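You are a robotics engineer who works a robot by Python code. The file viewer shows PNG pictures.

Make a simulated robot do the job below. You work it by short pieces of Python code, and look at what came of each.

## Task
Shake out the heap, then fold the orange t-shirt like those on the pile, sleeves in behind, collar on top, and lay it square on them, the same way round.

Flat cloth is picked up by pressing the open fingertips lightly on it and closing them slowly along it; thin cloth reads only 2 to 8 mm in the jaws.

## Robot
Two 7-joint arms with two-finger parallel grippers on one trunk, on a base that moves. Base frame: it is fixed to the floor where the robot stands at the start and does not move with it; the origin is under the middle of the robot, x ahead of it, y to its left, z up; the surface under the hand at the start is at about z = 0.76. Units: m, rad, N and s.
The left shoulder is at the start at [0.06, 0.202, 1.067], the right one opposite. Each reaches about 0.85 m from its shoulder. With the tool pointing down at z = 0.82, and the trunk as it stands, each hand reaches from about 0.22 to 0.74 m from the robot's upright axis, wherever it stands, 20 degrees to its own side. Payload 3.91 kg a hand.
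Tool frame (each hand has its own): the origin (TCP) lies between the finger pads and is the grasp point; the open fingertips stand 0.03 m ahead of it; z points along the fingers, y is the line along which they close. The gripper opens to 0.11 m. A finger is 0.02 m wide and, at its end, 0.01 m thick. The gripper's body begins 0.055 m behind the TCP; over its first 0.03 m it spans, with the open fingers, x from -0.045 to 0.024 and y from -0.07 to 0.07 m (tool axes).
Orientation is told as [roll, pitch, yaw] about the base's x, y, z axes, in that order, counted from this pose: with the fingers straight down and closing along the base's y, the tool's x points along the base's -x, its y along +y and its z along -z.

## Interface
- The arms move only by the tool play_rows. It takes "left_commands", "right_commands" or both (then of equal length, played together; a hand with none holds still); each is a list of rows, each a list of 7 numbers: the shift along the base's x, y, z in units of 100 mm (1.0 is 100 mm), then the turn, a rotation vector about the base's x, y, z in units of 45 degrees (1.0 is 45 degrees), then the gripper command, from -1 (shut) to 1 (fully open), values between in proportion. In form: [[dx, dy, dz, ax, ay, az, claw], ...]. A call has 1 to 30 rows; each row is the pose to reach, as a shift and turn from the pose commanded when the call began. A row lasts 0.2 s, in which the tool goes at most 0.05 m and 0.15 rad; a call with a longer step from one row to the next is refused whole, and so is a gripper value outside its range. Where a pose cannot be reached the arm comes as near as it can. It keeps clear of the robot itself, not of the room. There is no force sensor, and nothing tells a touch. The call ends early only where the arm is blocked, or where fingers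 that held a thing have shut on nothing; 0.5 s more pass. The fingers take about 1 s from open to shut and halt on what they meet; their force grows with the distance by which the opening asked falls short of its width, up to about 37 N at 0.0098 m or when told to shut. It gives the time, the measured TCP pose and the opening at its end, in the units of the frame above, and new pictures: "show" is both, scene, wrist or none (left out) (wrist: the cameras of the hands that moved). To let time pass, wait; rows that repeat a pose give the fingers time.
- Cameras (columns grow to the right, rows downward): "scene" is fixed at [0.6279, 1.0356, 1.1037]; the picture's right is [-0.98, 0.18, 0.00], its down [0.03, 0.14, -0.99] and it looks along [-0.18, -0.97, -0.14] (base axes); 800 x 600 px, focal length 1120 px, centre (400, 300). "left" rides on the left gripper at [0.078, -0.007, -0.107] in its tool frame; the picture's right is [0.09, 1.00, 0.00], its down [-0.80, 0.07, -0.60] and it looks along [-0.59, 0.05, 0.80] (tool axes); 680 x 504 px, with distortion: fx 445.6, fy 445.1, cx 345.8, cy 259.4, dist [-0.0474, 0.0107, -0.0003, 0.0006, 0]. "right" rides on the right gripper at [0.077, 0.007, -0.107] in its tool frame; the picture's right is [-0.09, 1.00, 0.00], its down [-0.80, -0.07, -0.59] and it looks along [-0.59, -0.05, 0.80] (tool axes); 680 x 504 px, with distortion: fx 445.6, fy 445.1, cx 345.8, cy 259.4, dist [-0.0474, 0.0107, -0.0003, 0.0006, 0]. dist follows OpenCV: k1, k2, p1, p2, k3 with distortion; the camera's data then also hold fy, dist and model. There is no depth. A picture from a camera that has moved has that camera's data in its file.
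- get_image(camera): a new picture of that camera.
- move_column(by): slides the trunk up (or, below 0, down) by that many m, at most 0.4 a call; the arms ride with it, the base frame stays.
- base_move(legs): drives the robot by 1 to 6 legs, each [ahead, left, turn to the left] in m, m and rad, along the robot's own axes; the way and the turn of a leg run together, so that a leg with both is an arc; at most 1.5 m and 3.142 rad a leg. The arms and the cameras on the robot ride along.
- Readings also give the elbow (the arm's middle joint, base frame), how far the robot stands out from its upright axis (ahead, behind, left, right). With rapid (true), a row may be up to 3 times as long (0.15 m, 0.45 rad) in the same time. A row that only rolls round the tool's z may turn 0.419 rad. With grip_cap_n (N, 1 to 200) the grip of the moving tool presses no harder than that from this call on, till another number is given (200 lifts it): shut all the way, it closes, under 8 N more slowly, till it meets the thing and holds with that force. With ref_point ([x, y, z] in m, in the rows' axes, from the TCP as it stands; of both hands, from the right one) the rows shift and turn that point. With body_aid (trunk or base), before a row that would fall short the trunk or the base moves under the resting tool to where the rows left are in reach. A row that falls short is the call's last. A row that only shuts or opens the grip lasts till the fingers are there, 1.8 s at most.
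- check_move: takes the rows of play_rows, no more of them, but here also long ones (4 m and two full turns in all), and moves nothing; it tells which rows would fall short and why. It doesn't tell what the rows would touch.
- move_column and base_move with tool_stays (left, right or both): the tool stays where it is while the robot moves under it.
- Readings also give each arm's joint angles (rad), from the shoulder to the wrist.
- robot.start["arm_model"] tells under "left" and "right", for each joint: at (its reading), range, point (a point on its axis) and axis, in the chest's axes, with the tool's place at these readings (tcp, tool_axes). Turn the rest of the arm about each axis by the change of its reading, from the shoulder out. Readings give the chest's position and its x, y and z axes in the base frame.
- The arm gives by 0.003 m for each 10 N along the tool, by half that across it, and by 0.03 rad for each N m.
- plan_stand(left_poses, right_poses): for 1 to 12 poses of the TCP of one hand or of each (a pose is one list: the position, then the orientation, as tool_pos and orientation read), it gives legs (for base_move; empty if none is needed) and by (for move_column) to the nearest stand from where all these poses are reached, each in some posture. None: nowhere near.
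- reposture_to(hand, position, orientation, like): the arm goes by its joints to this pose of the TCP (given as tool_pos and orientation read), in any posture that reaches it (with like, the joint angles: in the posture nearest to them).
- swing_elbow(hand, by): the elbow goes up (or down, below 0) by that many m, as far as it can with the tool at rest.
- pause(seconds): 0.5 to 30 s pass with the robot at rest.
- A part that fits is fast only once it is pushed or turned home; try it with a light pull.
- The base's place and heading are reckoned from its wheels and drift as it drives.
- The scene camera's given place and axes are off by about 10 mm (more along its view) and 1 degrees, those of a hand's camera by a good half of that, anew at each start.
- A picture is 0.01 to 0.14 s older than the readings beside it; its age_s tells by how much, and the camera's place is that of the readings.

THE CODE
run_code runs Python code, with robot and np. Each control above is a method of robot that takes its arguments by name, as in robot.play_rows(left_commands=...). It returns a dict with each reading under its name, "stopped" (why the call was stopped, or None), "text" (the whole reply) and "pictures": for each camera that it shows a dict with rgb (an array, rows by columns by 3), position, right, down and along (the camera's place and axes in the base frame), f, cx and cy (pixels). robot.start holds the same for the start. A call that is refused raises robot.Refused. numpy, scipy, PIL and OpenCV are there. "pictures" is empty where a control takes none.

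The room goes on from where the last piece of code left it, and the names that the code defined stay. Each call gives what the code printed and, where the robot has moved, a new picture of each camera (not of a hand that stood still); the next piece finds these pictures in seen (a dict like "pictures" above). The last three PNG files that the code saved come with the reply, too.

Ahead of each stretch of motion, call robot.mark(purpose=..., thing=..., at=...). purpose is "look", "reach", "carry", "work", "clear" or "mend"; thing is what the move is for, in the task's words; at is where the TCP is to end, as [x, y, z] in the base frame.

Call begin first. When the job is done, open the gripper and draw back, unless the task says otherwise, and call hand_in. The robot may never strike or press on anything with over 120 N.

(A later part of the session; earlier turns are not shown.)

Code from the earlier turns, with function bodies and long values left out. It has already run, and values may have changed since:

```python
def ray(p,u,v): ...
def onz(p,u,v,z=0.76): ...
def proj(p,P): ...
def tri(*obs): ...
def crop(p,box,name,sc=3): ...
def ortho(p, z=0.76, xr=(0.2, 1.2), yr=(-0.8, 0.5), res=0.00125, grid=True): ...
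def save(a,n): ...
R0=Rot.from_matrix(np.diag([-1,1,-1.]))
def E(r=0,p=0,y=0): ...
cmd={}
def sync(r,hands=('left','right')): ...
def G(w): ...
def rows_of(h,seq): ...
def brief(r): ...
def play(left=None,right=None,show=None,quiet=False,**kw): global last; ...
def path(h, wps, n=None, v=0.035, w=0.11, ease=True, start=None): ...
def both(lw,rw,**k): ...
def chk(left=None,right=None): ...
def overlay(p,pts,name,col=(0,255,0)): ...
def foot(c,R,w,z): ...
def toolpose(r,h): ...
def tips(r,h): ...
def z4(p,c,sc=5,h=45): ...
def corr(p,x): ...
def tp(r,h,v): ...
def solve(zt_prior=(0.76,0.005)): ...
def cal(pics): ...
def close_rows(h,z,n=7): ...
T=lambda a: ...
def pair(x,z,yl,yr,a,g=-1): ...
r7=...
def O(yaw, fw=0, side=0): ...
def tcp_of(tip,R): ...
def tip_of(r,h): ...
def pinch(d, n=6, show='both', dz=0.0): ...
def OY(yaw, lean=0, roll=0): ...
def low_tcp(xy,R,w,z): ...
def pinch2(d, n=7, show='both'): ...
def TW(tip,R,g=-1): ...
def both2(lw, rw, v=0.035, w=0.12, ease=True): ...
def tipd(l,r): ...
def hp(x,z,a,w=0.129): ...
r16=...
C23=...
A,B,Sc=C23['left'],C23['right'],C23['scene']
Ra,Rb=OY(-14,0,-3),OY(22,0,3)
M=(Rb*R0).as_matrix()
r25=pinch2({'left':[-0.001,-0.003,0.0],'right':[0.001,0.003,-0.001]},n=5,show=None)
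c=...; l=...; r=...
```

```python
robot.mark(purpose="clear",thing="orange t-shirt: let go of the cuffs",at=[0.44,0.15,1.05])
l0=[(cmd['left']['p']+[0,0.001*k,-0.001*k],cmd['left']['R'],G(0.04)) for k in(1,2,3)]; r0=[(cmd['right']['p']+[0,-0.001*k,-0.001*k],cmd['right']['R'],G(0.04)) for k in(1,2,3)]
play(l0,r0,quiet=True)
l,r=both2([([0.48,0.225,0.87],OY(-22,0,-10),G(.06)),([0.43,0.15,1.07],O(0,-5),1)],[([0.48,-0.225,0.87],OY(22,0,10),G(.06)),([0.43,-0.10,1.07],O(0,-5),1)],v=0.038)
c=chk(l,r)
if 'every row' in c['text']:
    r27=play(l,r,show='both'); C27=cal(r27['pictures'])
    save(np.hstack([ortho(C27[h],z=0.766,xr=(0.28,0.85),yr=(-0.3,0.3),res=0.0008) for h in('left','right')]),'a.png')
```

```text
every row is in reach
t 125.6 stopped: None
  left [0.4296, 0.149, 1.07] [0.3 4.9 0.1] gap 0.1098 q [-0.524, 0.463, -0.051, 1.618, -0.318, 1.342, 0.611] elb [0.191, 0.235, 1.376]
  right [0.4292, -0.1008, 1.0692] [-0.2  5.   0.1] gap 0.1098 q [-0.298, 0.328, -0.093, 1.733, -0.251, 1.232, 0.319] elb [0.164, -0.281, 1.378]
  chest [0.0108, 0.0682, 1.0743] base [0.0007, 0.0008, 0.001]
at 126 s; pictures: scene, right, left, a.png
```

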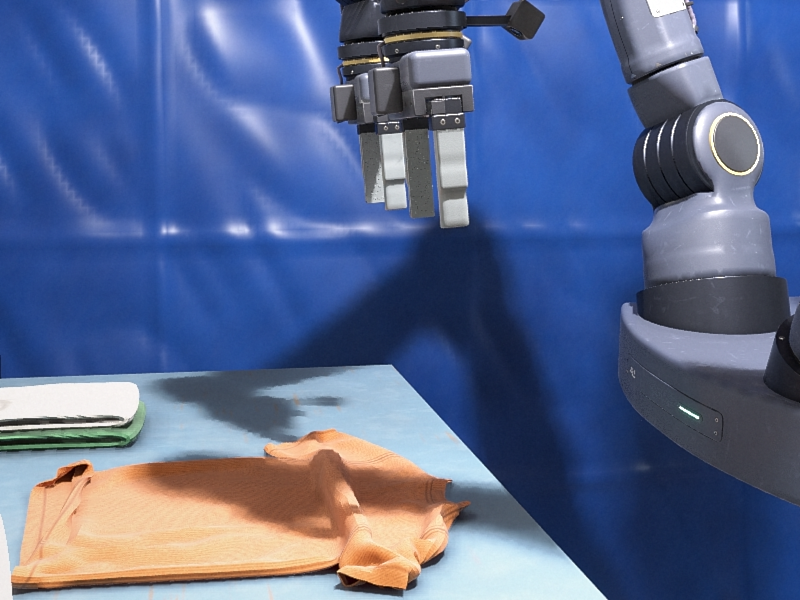

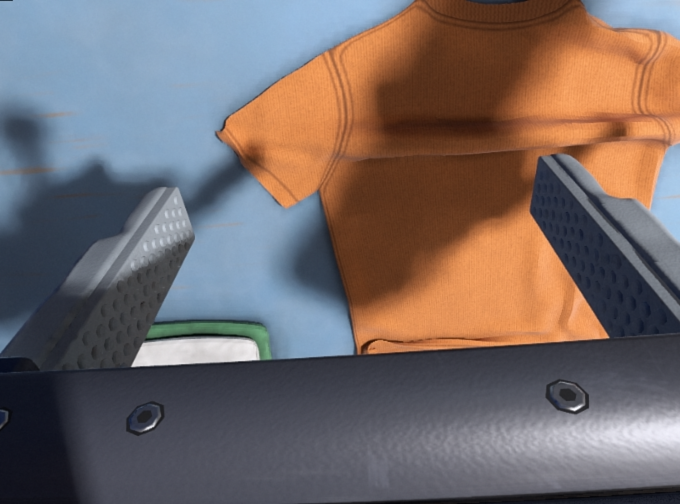

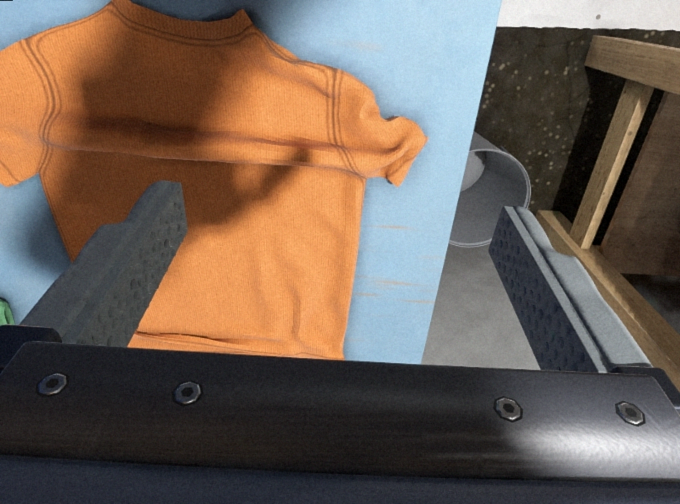

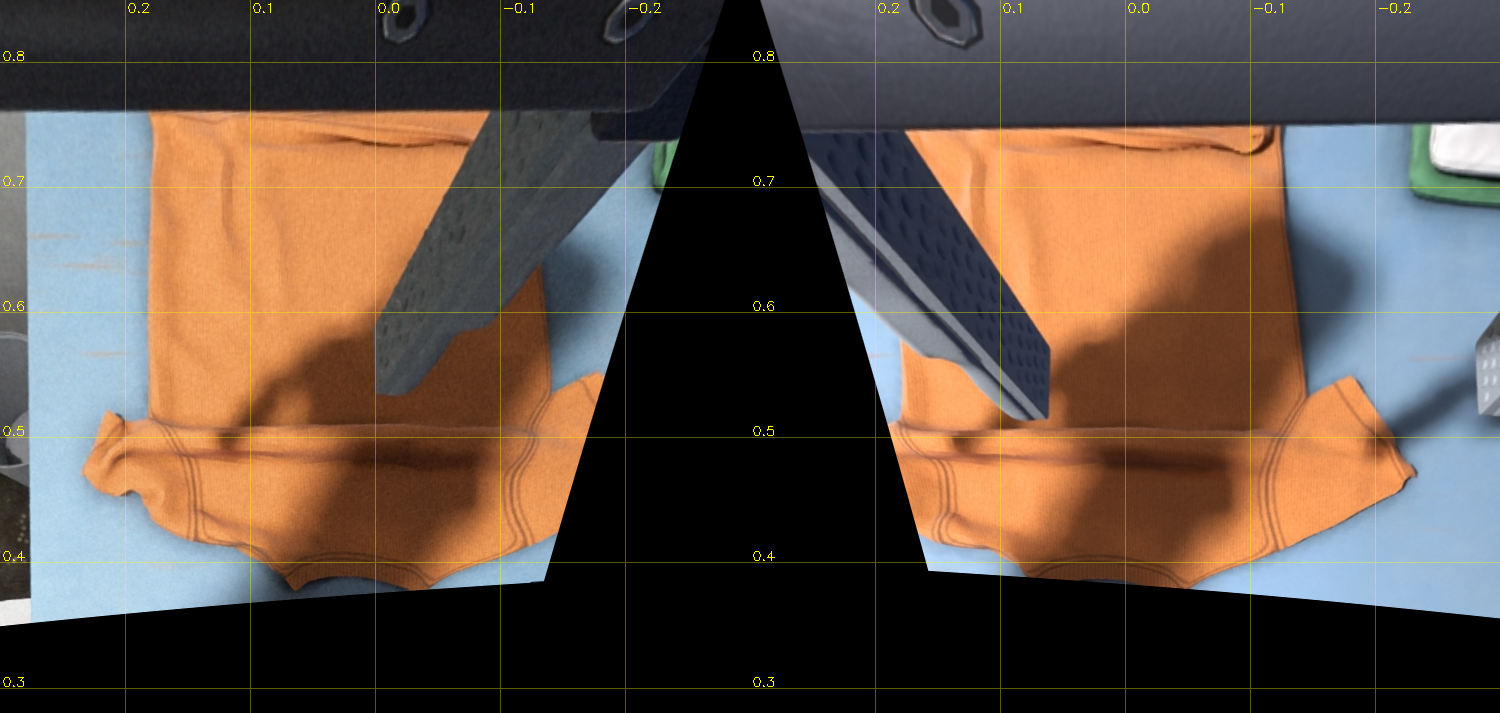

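```python
l,r=both2([TW([0.70,0.16,0.87],O(0,14),G(.06))],[TW([0.70,-0.105,0.87],O(0,14),G(.06))],v=0.038)
c=chk(l,r)
if 'every row' in c['text']:
    robot.mark(purpose="reach",thing="orange t-shirt: both hem corners",at=[0.745,0.165,0.79])
    r28=play(l,r,show='both'); C28=cal(r28['pictures'])
    save(np.hstack([ortho(C28['left'],z=0.768,xr=(0.62,0.85),yr=(0.0,0.28),res=0.0004),ortho(C28['right'],z=0.768,xr=(0.62,0.85),yr=(-0.2,0.08),res=0.0004)]),'a.png')
```

```text
every row is in reach
t 128.1 stopped: None
  left [0.6916, 0.1622, 0.8998] [  0.  -14.4   0.3] gap 0.06 q [-0.271, 1.131, -0.162, 0.939, -0.384, 0.927, 0.375] elb [0.355, 0.174, 1.23]
  right [0.6924, -0.106, 0.8975] [  0.2 -13.9   0.3] gap 0.06 q [-0.082, 1.084, -0.065, 0.991, -0.311, 0.848, 0.197] elb [0.358, -0.233, 1.224]
  chest [0.012, 0.0683, 1.0743] base [0.0007, 0.0008, 0.001]
at 128 s; pictures: scene, right, left, a.png
```

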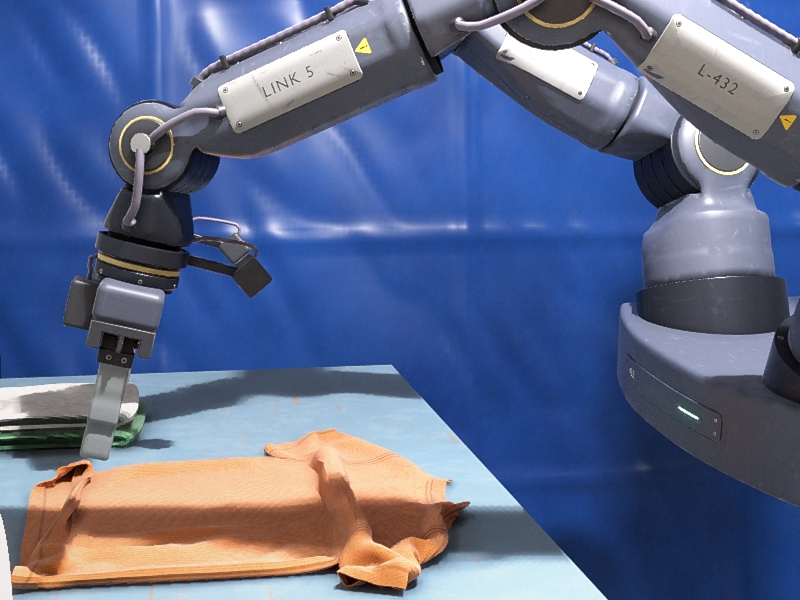

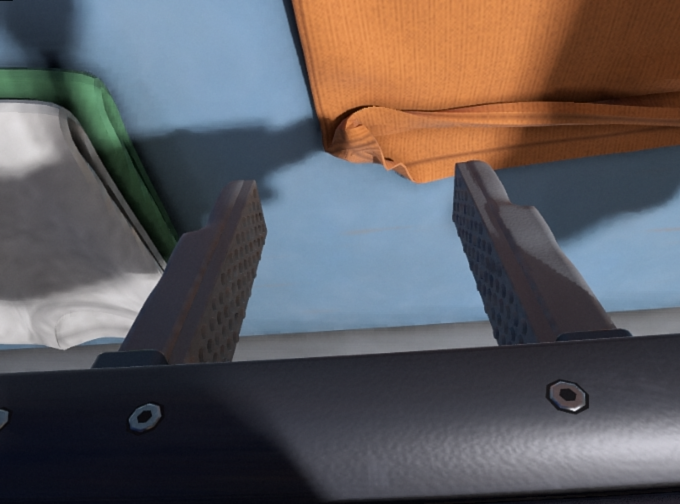

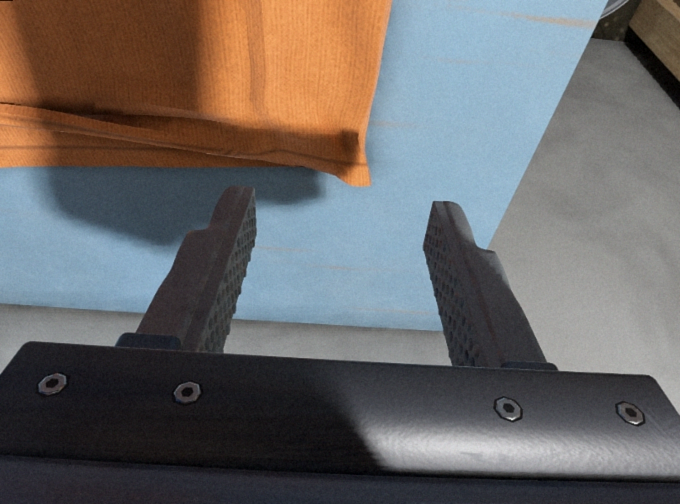

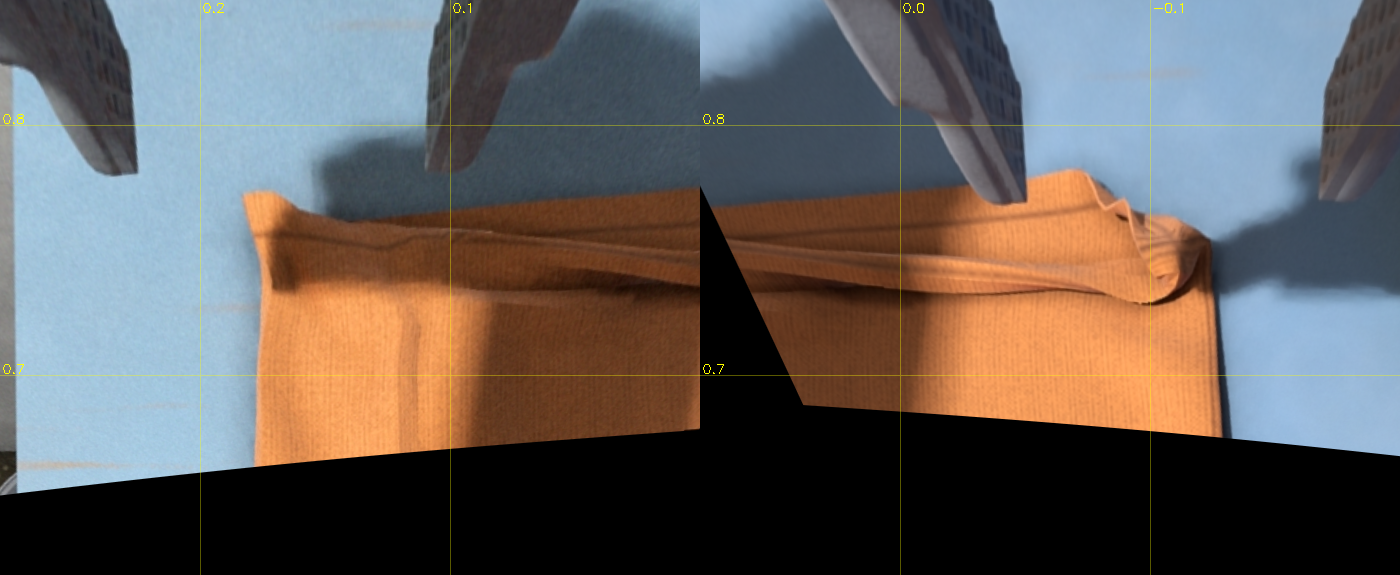

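```python
crop(C28['right'],(300,80,460,200),'a.png',8)
crop(C28['scene'],(10,445,130,540),'b.png',10)
B,Sc=C28['right'],C28['scene']
for uv in [(324,151),(350,122),(370,107),(417,183),(397,163),(383,157)]: print(uv,onz(B,*uv,0.765),onz(B,*uv,0.78))
print(tri((B,352,118),(Sc,90,461)), tri((B,417,183),(Sc,33,487)))
```

```text
(324, 151) [ 0.7564 -0.1246  0.765 ] [ 0.7454 -0.123   0.78  ]
(350, 122) [ 0.7391 -0.1086  0.765 ] [ 0.7294 -0.1082  0.78  ]
(370, 107) [ 0.7312 -0.0976  0.765 ] [ 0.7221 -0.098   0.78  ]
(417, 183) [ 0.785  -0.0714  0.765 ] [ 0.772  -0.0737  0.78  ]
(397, 163) [ 0.7688 -0.0836  0.765 ] [ 0.7569 -0.085   0.78  ]
(383, 157) [ 0.7637 -0.0916  0.765 ] [ 0.7522 -0.0924  0.78  ]
(array([ 0.7292, -0.1072,  0.7801]), [0.0017197758743535715, 0.001719775874353714]) (array([ 0.7824, -0.0718,  0.7677]), [0.00021461957436961457, 0.00021461957436955817])
at 128 s; pictures: a.png, b.png
```

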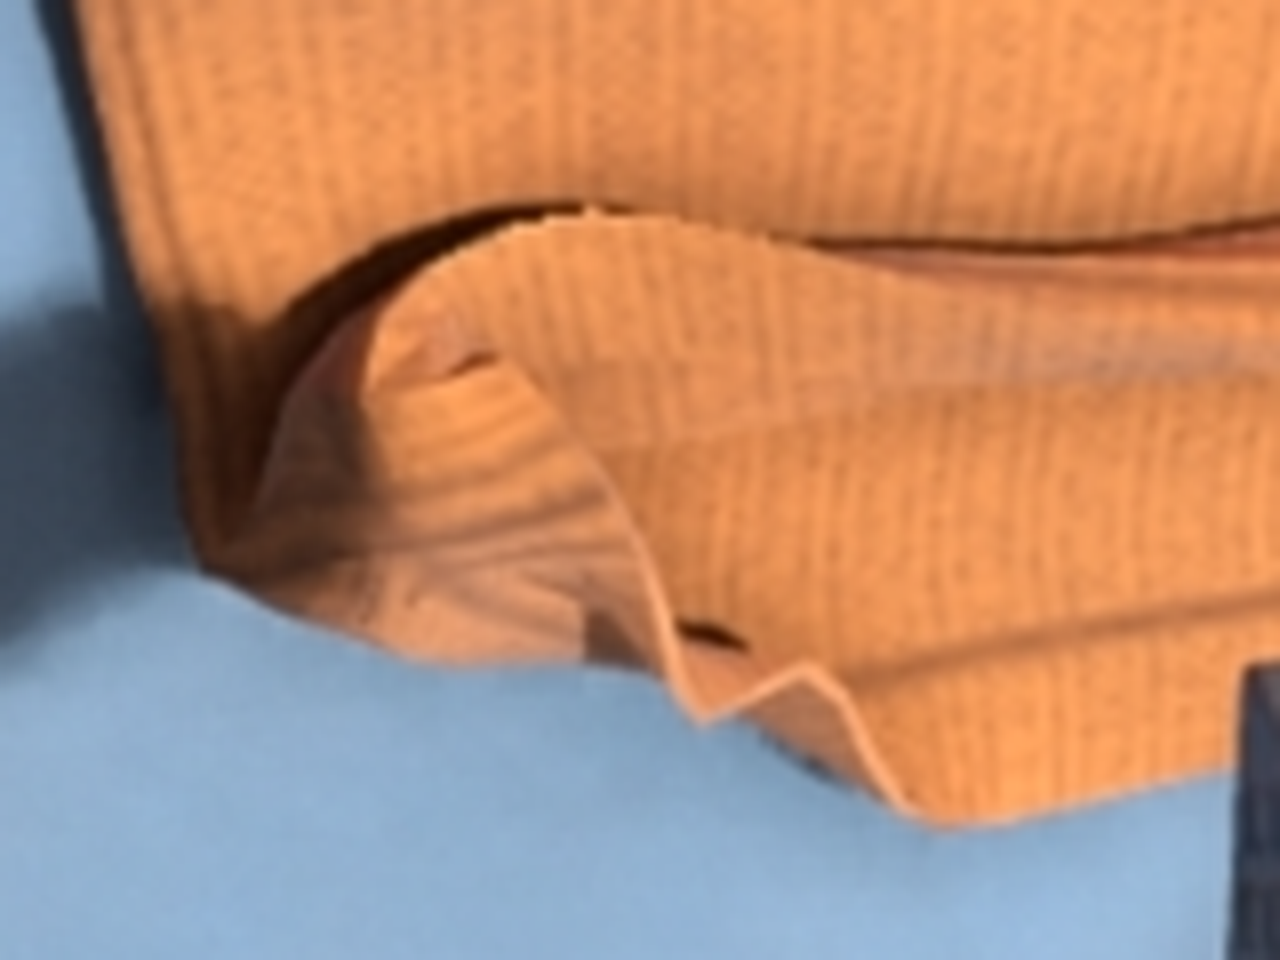

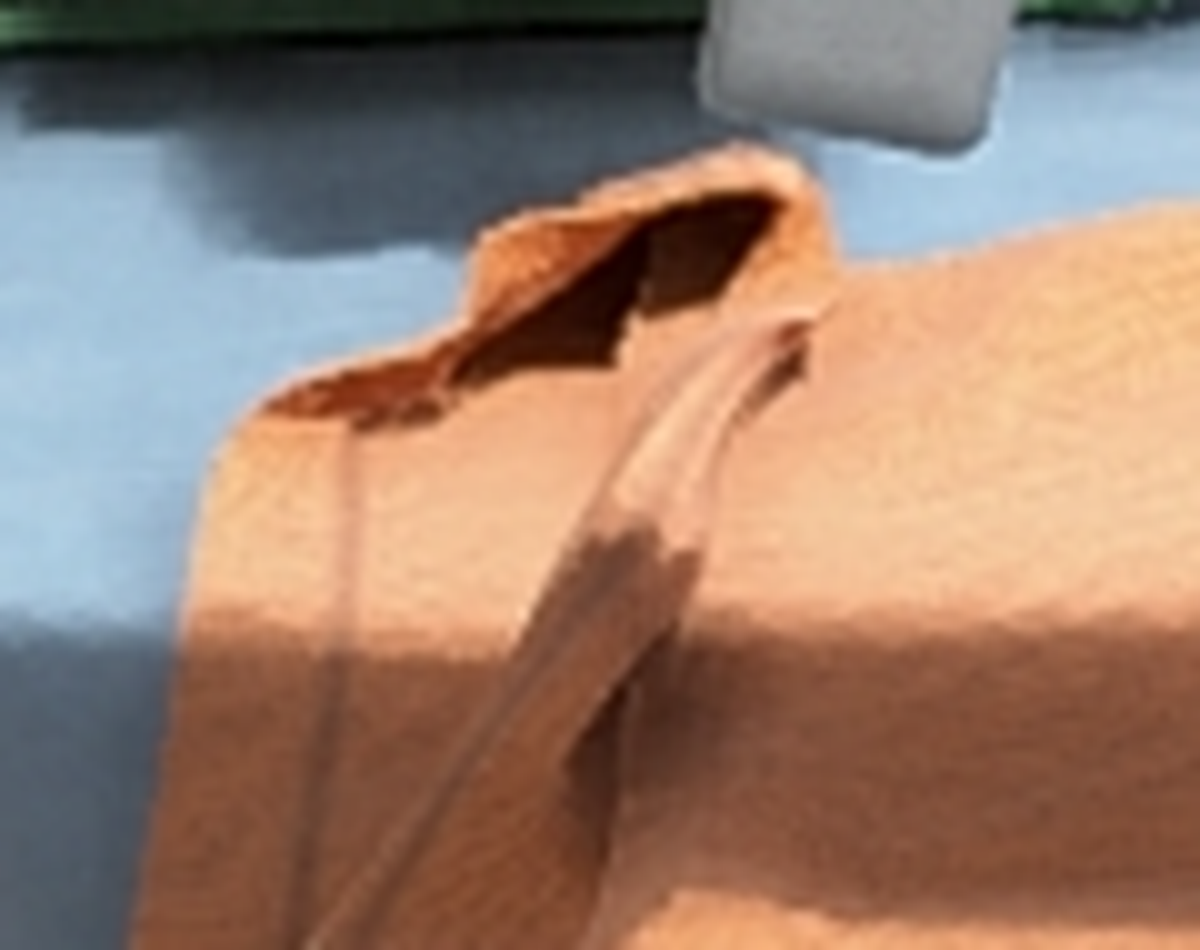

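```python
C7=cal(r7['pictures']);C16=cal(r16['pictures'])
crop(C7['right'],(560,150,680,340),'a.png',5); crop(C16['right'],(560,60,680,200),'b.png',6); crop(C16['left'],(560,0,680,130),'c.png',6)
print(tri((C7['right'],644,263),(C16['right'],598,137),(C16['left'],597,66)))
print(tri((C7['right'],622,239),(C16['right'],585,120)))
for z in(0.2,0.25,0.3): print(z,onz(C7['right'],608,240,z),onz(C7['right'],660,285,z),onz(C7['left'],68,180,z),onz(C7['left'],20,238,z))
```

```text
(array([0.1618, 0.2159, 0.2377]), [0.0025515248982930856, 0.0009883365801553717, 0.0024248896834404387])
(array([0.2011, 0.1762, 0.2414]), [0.002901320208558044, 0.002901320208558044])
0.2 [0.2138 0.206  0.2   ] [0.1205 0.2781 0.2   ] [ 0.2089 -0.1675  0.2   ] [ 0.1196 -0.2564  0.2   ]
0.25 [0.2234 0.1752 0.25  ] [0.137 0.242 0.25 ] [ 0.2183 -0.1434  0.25  ] [ 0.1355 -0.2258  0.25  ]
0.3 [0.2331 0.1444 0.3   ] [0.1534 0.2059 0.3   ] [ 0.2277 -0.1192  0.3   ] [ 0.1513 -0.1953  0.3   ]
at 128 s; pictures: a.png, b.png, c.png
```

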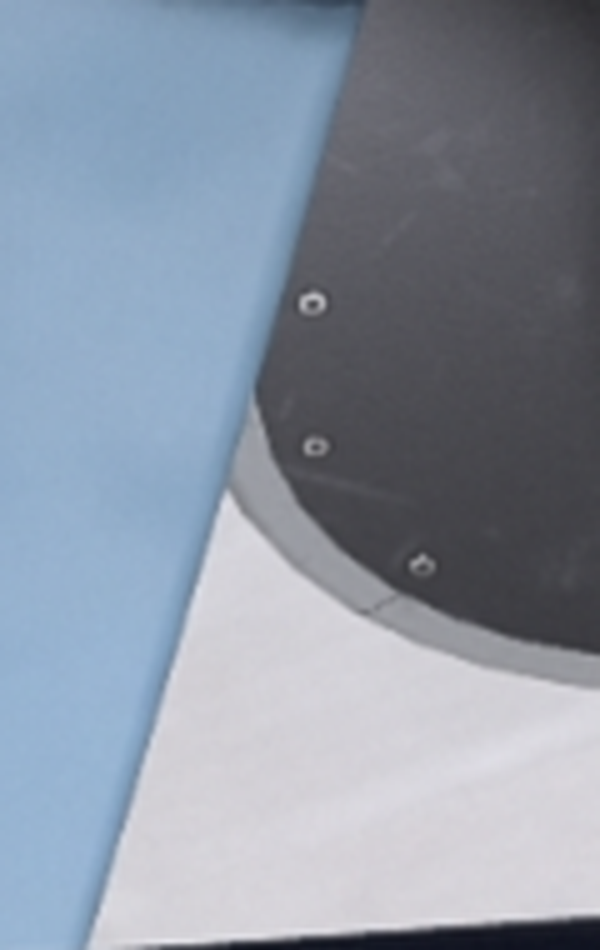

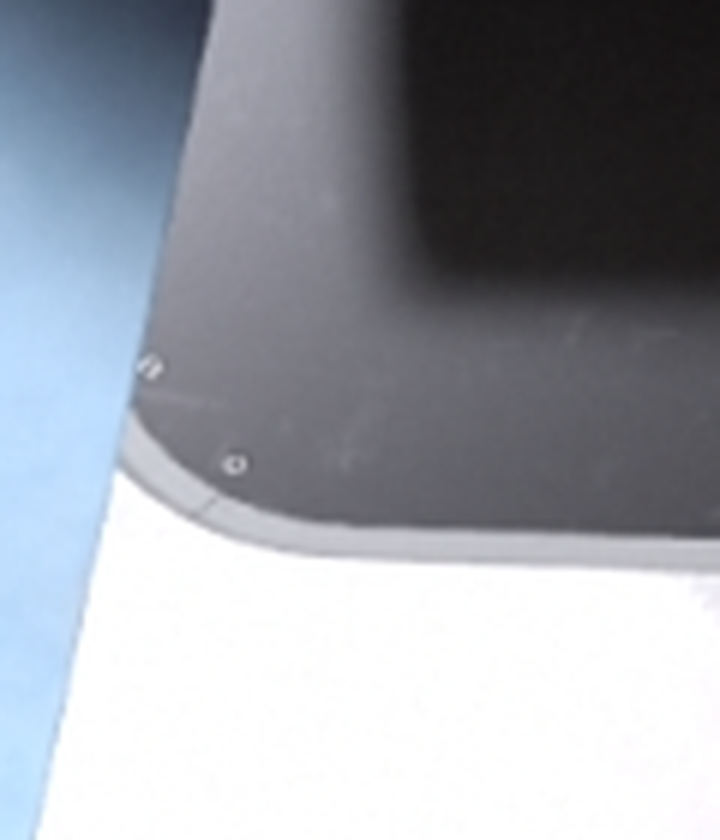

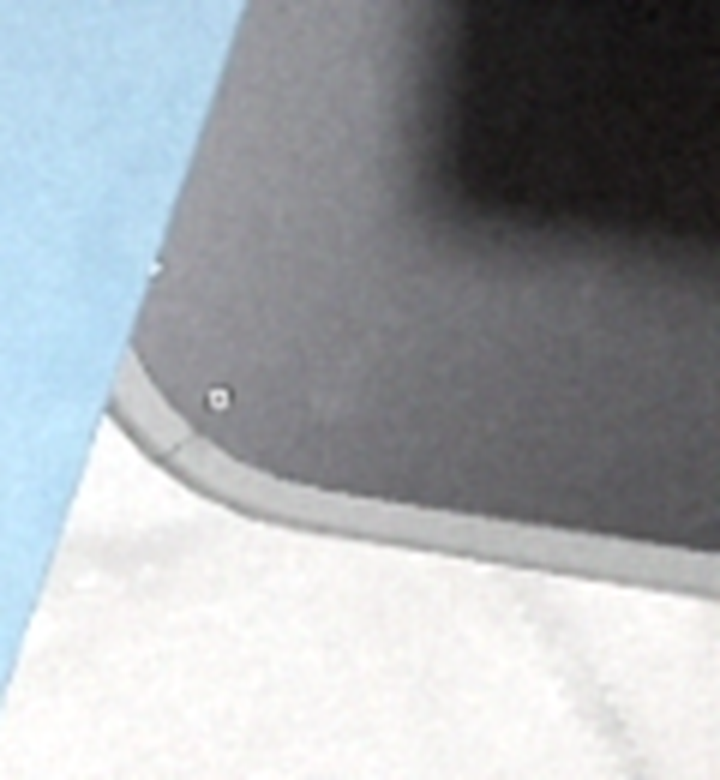

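```python
chk([([0.5,0.12,0.95],O(-45),0),([0.345,0.085,0.86],O(-90),0),([0.345,0.085,0.79],O(-90),0)],[([0.5,-0.12,0.95],O(45),0),([0.345,-0.05,0.86],O(90),0),([0.345,-0.05,0.79],O(90),0)])
for x,a in((0.76,22),(0.78,28),(0.80,35)):
    print(x,a); chk([TW([x,0.165,0.765],O(0,a))],[TW([x,-0.115,0.765],O(0,a))])
```

```text
every row is in reach
0.76 22
every row is in reach
0.78 28
every row is in reach
0.8 35
every row is in reach
at 128 s; pictures: scene
```

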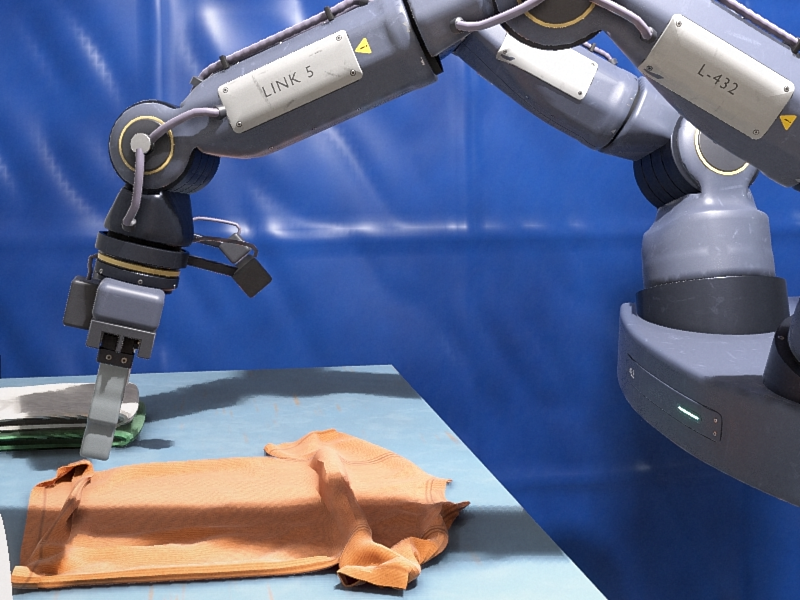

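```python
robot.mark(purpose="reach",thing="orange t-shirt: step closer to the hem",at=[0.692,0.162,0.90])
rb=robot.base_move(legs=[[0.05,0.0,0.0]],tool_stays='both'); print(rb['text']); last=rb; sync(rb)
Rh=O(0,16)
ptL=low_tcp([0.757,0.170],Rh,0.04,0.7615)
b0=low_tcp([0.705,-0.100],Rh,0.0,0.768); b1=low_tcp([0.745,-0.104],Rh,0.0,0.7672); b2=low_tcp([0.805,-0.116],Rh,0.0,0.7665)
l,r=both2([(ptL+[-0.02,0,0.04],Rh,G(.04)),(ptL,Rh,G(.04))],[(b0+[-0.005,0,0.03],Rh,G(.004)),(b0,Rh,G(.002))],v=0.025)
c=chk(l,r)
if 'every row' in c['text']:
    robot.mark(purpose="reach",thing="orange t-shirt: left hem corner",at=list(ptL))
    r29=play(l,r,show='both')
```

```text
time_s: 130.3
left_tool_pos: [0.6915, 0.1608, 0.8995]
left_orientation: [-0.002, -0.251, -0.002]
left_finger_gap: 0.06
left_joint angles: [-0.307, 0.986, -0.173, 1.243, -0.435, 0.784, 0.459]
left_elbow: [0.378, 0.186, 1.271]
right_tool_pos: [0.6912, -0.1056, 0.8988]
right_orientation: [-0.002, -0.239, 0.002]
right_finger_gap: 0.06
right_joint angles: [-0.133, 0.944, -0.103, 1.285, -0.342, 0.709, 0.278]
right_elbow: [0.381, -0.235, 1.265]
trunk travel left (down, up): [-0.511, 0.079]
robot x, y, heading: [0.0492, -0.0026, -0.002]
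stands out: [0.67, 0.29, 0.35, 0.28]
chest position: [0.063, 0.0628, 1.0739]
chest axes: [[0.9999, -0.0016, -0.0125], [0.0009, 0.9983, -0.0584], [0.0126, 0.0584, 0.9982]]
every row is in reach
t 132.7 stopped: None
  left [0.7486, 0.1697, 0.7939] [  0.2 -16.3   0.1] gap 0.0399 q [-0.185, 1.293, -0.178, 0.939, -0.419, 0.707, 0.391] elb [0.429, 0.177, 1.174]
  right [0.6953, -0.1003, 0.8019] [ -0.2 -16.5   0. ] gap 0.0 q [-0.11, 1.138, -0.141, 1.274, -0.386, 0.473, 0.346] elb [0.414, -0.218, 1.212]
  chest [0.0632, 0.0627, 1.0739] base [0.0492, -0.0026, -0.002]
at 133 s; pictures: scene, right, left
```

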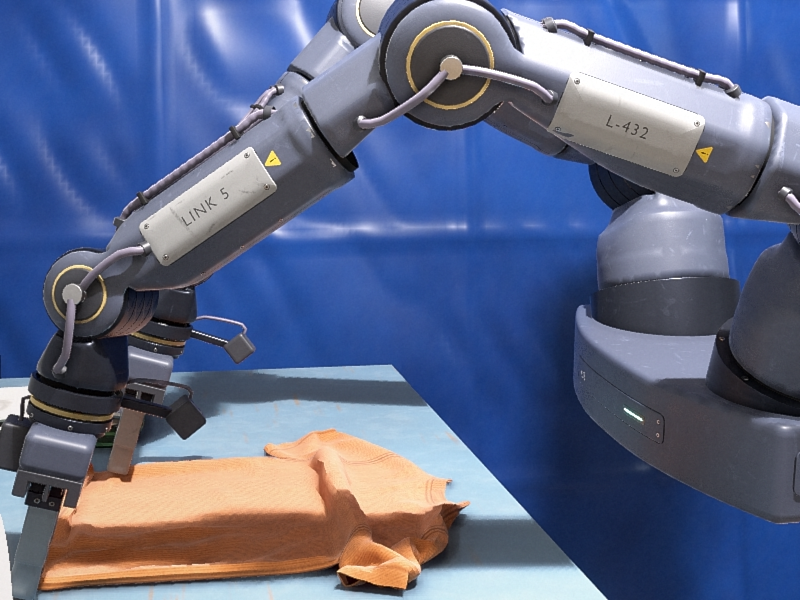

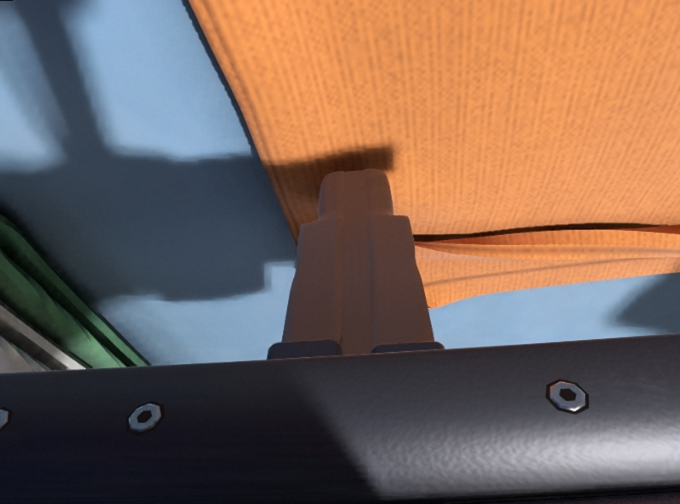

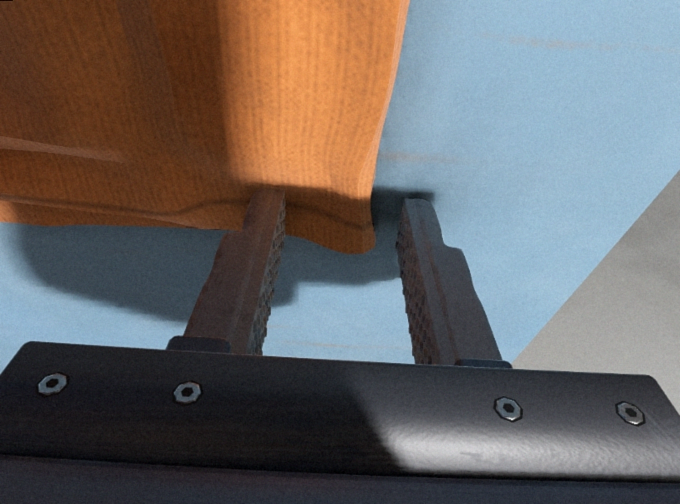

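```python
Rh2=O(0,20)
b1=low_tcp([0.745,-0.104],O(0,18),0.0,0.7672); b2=low_tcp([0.808,-0.116],Rh2,0.0,0.7665)
r=path('right',[(b1,O(0,18),-1),(b2,Rh2,-1),(b2+[0.0,-0.002,0.02],Rh2,-1),(b2+[-0.035,0.002,0.05],Rh2,G(.04))],v=0.014)
c=cmd['left']; l=[(c['p']+np.array([-0.001,-0.003,-0.0005])*min(1,(i+1)/6),c['R'],c['g']+(-1-c['g'])*min(1,(i+1)/6)) for i in range(len(r))]
cc=chk(l,r)
if 'every row' in cc['text']:
    robot.mark(purpose="work",thing="orange t-shirt: smooth the curled hem corner",at=list(b2))
    r30=play(l,r,show='both'); C30=cal(r30['pictures'])
```

```text
every row is in reach
t 136.6 stopped: None
  left [0.748, 0.167, 0.7937] [ -0.1 -16.2   0. ] gap 0.003 q [-0.185, 1.295, -0.173, 0.939, -0.415, 0.709, 0.387] elb [0.429, 0.177, 1.174]
  right [0.7606, -0.1142, 0.8498] [ -0.3 -20.5   0.2] gap 0.0399 q [-0.072, 1.161, -0.098, 1.016, -0.351, 0.628, 0.241] elb [0.419, -0.227, 1.201]
  chest [0.0632, 0.0627, 1.0739] base [0.0492, -0.0026, -0.002]
at 137 s; pictures: scene, right, left
```

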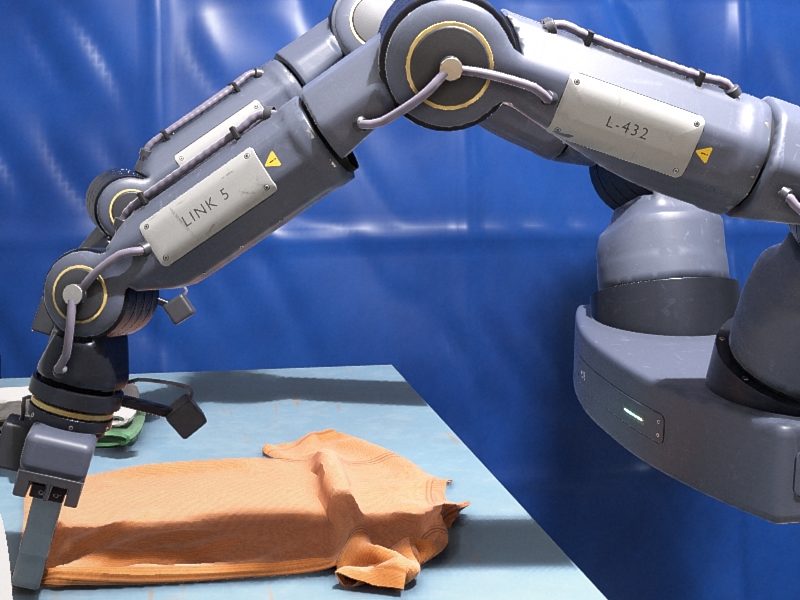

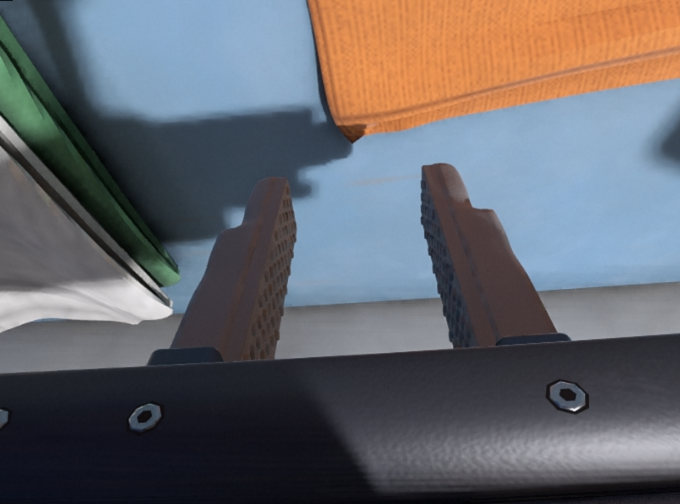

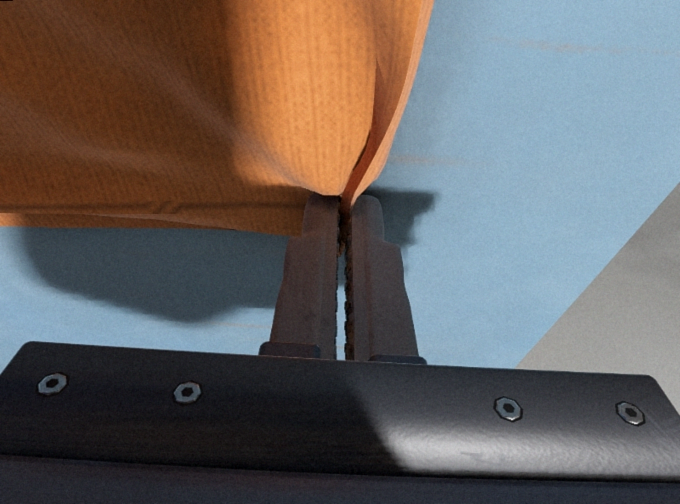

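```python
B=C30['right']
for uv in[(353,143),(335,122),(312,30),(500,105)]: print(uv,onz(B,*uv,0.764))
cr=onz(B,335,122,0.764)
Rp=OY(3,19,2)
pt=low_tcp([cr[0]-0.004,cr[1]+0.009],Rp,0.04,0.7606); print(pt)
robot.mark(purpose="reach",thing="orange t-shirt: right hem corner",at=list(pt))
r=path('right',[(pt,Rp,G(.04))],v=0.018)
if 'every row' in chk(None,r)['text']:
    play(right=r,quiet=True)
    r31=pinch2({'right':[-0.001,0.003,-0.0003]},n=6)
```

```text
(353, 143) [ 0.8007 -0.1159  0.764 ]
(335, 122) [ 0.7884 -0.1226  0.764 ]
(312, 30) [ 0.7479 -0.1263  0.764 ]
(500, 105) [ 0.7862 -0.0548  0.764 ]
[ 0.7747 -0.1152  0.7931]
every row is in reach
t 141.0 stopped: None
  left [0.7478, 0.167, 0.7938] [ -0.2 -16.2   0. ] gap 0.003 q [-0.185, 1.293, -0.173, 0.941, -0.415, 0.707, 0.387] elb [0.429, 0.177, 1.174]
  right [0.7716, -0.1126, 0.7946] [  1.7 -19.4   3.3] gap 0.0023 q [0.003, 1.309, -0.03, 0.871, -0.332, 0.63, 0.113] elb [0.436, -0.233, 1.148]
  chest [0.0631, 0.0627, 1.0739] base [0.0492, -0.0027, -0.002]
at 141 s; pictures: scene, right
```

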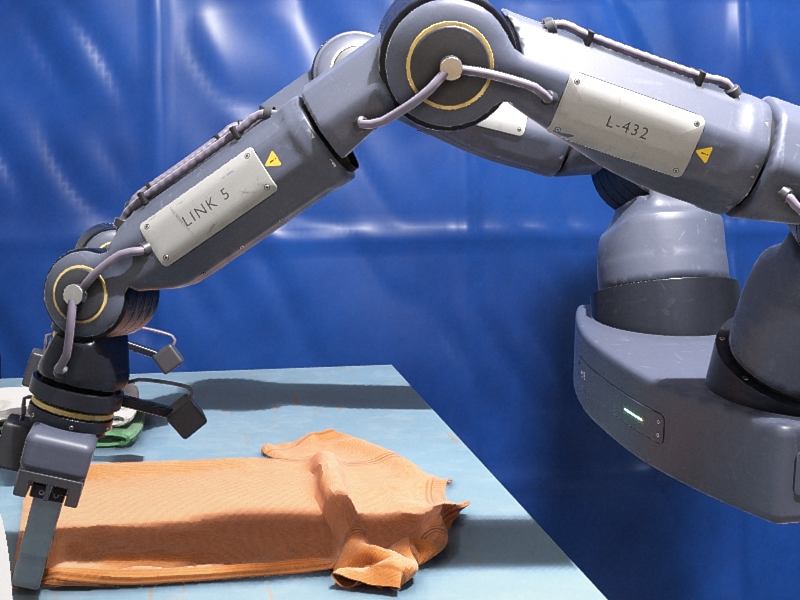

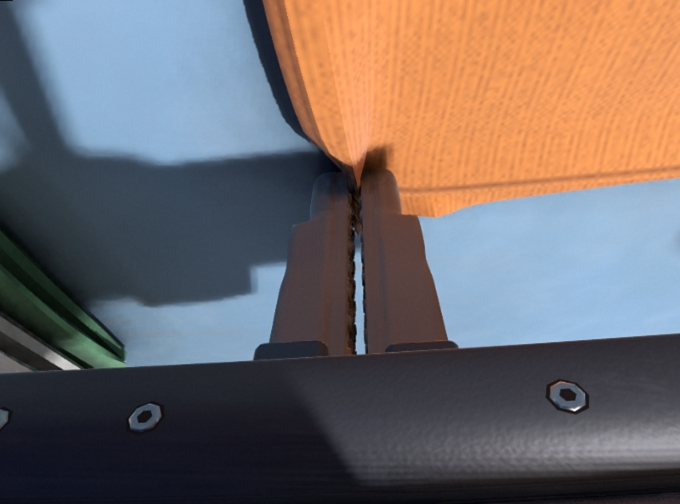

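```python
tl=cmd['left']['p']+(cmd['left']['R']*R0).as_matrix()[:,2]*.03; tr=cmd['right']['p']+(cmd['right']['R']*R0).as_matrix()[:,2]*.03; print(tl,tr)
l,r=both2([TW(tl+[0.01,-0.002,0.007],O(0,18)),TW(tl+[0.046,-0.011,0.006],O(0,23))],[TW(tr+[0.004,-0.002,0.007],OY(2,20)),TW(tr+[0.022,-0.011,0.006],OY(0,23))],v=0.008)
if 'every row' in chk(l,r)['text']:
    robot.mark(purpose="work",thing="orange t-shirt: draw it flat by the hem",at=list(l[-1][0]))
    r32=play(l,r,show='both')
```

```text
[0.756  0.167  0.7638] [ 0.7834 -0.1106  0.7645]
every row is in reach
t 143.5 stopped: None
  left [0.79, 0.1564, 0.798] [  0.2 -23.1   0.2] gap 0.0027 q [-0.195, 1.375, -0.197, 0.787, -0.429, 0.667, 0.408] elb [0.435, 0.164, 1.15]
  right [0.7914, -0.1216, 0.7999] [  0.  -23.1   0.2] gap 0.0023 q [-0.017, 1.33, -0.084, 0.822, -0.344, 0.593, 0.197] elb [0.438, -0.224, 1.144]
  chest [0.0634, 0.0627, 1.0739] base [0.0492, -0.0026, -0.003]
at 144 s; pictures: scene, right, left
```

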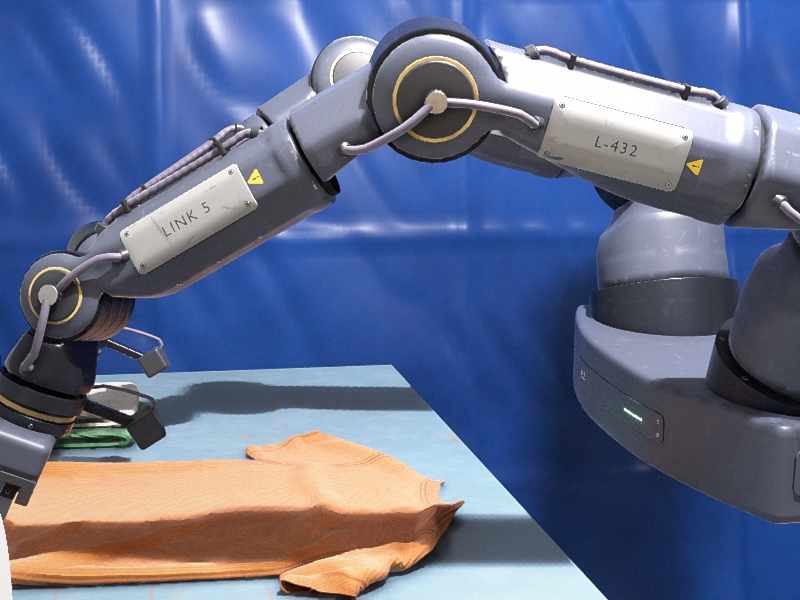

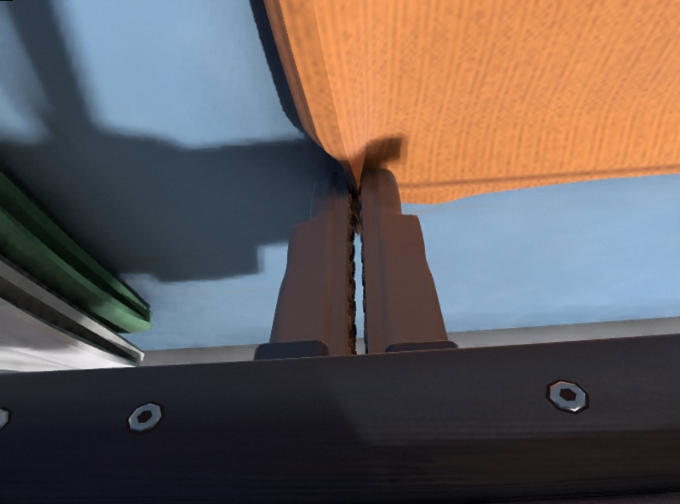

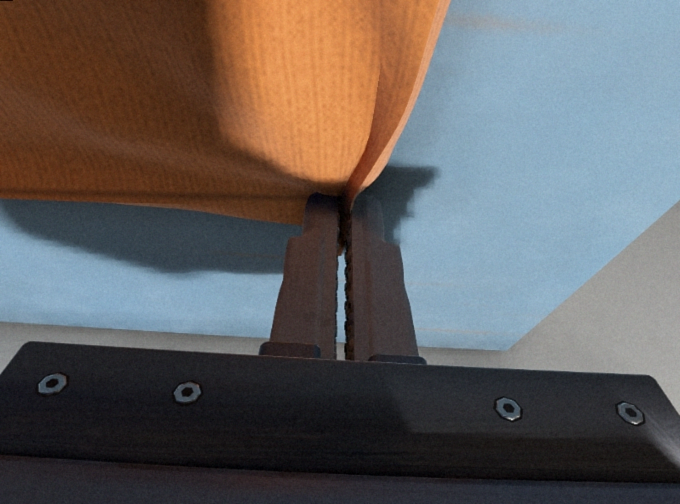

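```python
def hold(h,n=1): return [(cmd[h]['p'],cmd[h]['R'],cmd[h]['g'])]*n
def FO(yaw,lean,side): return E(side,0,0)*E(0,-lean,0)*E(0,0,yaw)
for lean in(0,12,25):
    print('--- left fold, lean',lean)
    Rw=[TW([0.72,-0.12,0.88],O(0,15),0),TW([0.48,-0.02,0.95],O(-10,lean),0),TW([0.49,0.2,0.84],FO(-30,lean,0),0),TW([0.505,0.228,0.763],FO(-30,lean,0),0),TW([0.505,0.19,0.83],FO(-20,lean,0),-1),TW([0.505,0.11,0.87],FO(0,lean,10),-1),TW([0.505,0.02,0.84],FO(20,lean,25),-1),TW([0.505,-0.025,0.78],FO(30,lean,35),-1)]
    Lw=hold('left',4)+[TW([0.80,0.145,0.79],FO(0,25,0)),TW([0.80,0.115,0.80],FO(0,25,10)),TW([0.80,0.09,0.79],FO(0,27,22)),TW([0.80,0.075,0.778],FO(0,28,30))]
    chk(Lw,Rw)
    print('--- right fold, lean',lean)
    Lw=[TW([0.72,0.15,0.88],O(0,15),0),TW([0.48,0.04,0.95],O(10,lean),0),TW([0.49,-0.18,0.84],FO(30,lean,0),0),TW([0.505,-0.205,0.763],FO(30,lean,0),0),TW([0.505,-0.165,0.83],FO(20,lean,0),-1),TW([0.505,-0.085,0.87],FO(0,lean,-10),-1),TW([0.505,0.005,0.84],FO(-20,lean,-25),-1),TW([0.505,0.05,0.78],FO(-30,lean,-35),-1)]
    Rw=hold('right',4)+[TW([0.80,-0.11,0.79],FO(0,25,0)),TW([0.80,-0.08,0.80],FO(0,25,-10)),TW([0.80,-0.055,0.79],FO(0,27,-22)),TW([0.80,-0.04,0.778],FO(0,28,-30))]
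    chk(Lw,Rw)
```

```text
--- left fold, lean 0
right hand would fall short: row 3, 4, 5 (row 3: the arm would meet the other arm; short by 0.074 m and 0.105 rad; another posture of the arm reaches the last pose; with body_aid the robot looks for a place from which the rows are in reach)
--- right fold, lean 0
left hand would fall short: row 3, 4, 5 (row 3: the arm would meet the other arm; short by 0.131 m and 0.192 rad; another posture of the arm reaches the last pose; with body_aid the robot looks for a place from which the rows are in reach)
--- left fold, lean 12
right hand would fall short: row 3, 4 (row 3: the arm would meet the other arm; short by 0.072 m and 0.105 rad; another posture of the arm reaches the last pose; with body_aid the robot looks for a place from which the rows are in reach)
--- right fold, lean 12
left hand would fall short: row 3, 4, 5 (row 3: the arm would meet the other arm; short by 0.132 m and 0.192 rad; another posture of the arm reaches the last pose; with body_aid the robot looks for a place from which the rows are in reach)
--- left fold, lean 25
right hand would fall short: row 3 (row 3: the arm would meet the other arm; short by 0.037 m and 0.052 rad; another posture of the arm reaches the last pose; with body_aid the robot looks for a place from which the rows are in reach)
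--- right fold, lean 25
left hand would fall short: row 3, 4, 5, 6 (row 3: the arm would meet the other arm; short by 0.118 m and 0.175 rad; another posture of the arm reaches the last pose; with body_aid the robot looks for a place from which the rows are in reach)
at 144 s; pictures: scene
```

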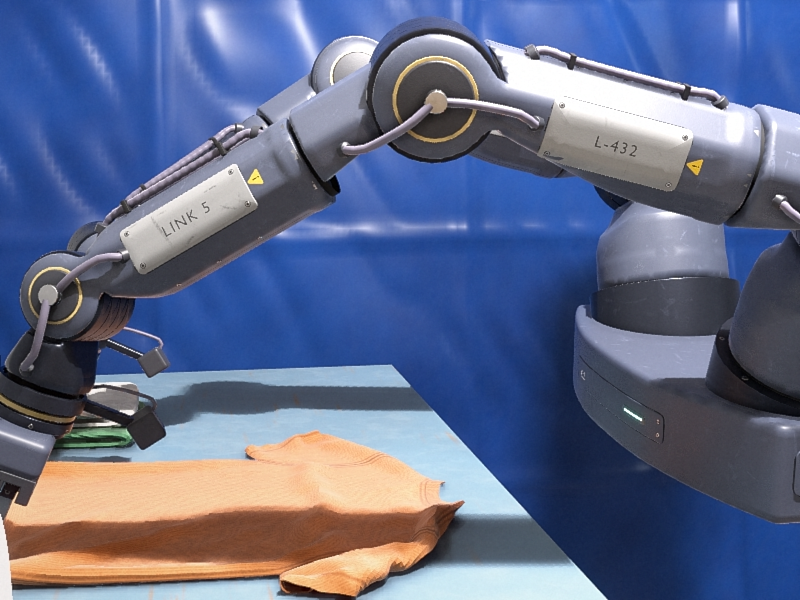

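```python
robot.mark(purpose="clear",thing="orange t-shirt: let go of the hem",at=[0.45,0.16,1.06])
l0=[(cmd['left']['p']+[0,0.0015*k,-0.0003*k],cmd['left']['R'],G(0.035)) for k in(1,2,3)]; r0=[(cmd['right']['p']+[0,-0.0015*k,-0.0003*k],cmd['right']['R'],G(0.035)) for k in(1,2,3)]
play(l0,r0,quiet=True)
l,r=both2([([0.77,0.162,0.86],O(0,20),G(.05)),([0.62,0.16,1.0],O(0,8),G(.09)),([0.44,0.16,1.06],O(0,-5),1)],[([0.77,-0.127,0.86],O(0,20),G(.05)),([0.62,-0.12,1.0],O(0,8),G(.09)),([0.44,-0.12,1.06],O(0,-5),1)],v=0.04)
c=chk(l,r)
if 'every row' in c['text']:
    r33=play(l,r,show='both'); C33=cal(r33['pictures'])
    save(np.hstack([ortho(C33[h],z=0.764,xr=(0.33,0.80),yr=(-0.28,0.3),res=0.00075) for h in('left','right')]),'a.png')
```

```text
every row is in reach
t 148.2 stopped: None
  left [0.4387, 0.1583, 1.06] [0.2 4.9 0. ] gap 0.1098 q [-0.531, 0.349, -0.045, 1.798, -0.323, 1.278, 0.641] elb [0.21, 0.256, 1.385]
  right [0.4376, -0.119, 1.063] [-0.2  4.7 -0.2] gap 0.1098 q [-0.351, 0.211, -0.152, 1.894, -0.262, 1.183, 0.33] elb [0.176, -0.291, 1.385]
  chest [0.0617, 0.0625, 1.074] base [0.0492, -0.0026, -0.003]
at 148 s; pictures: scene, right, left, a.png
```

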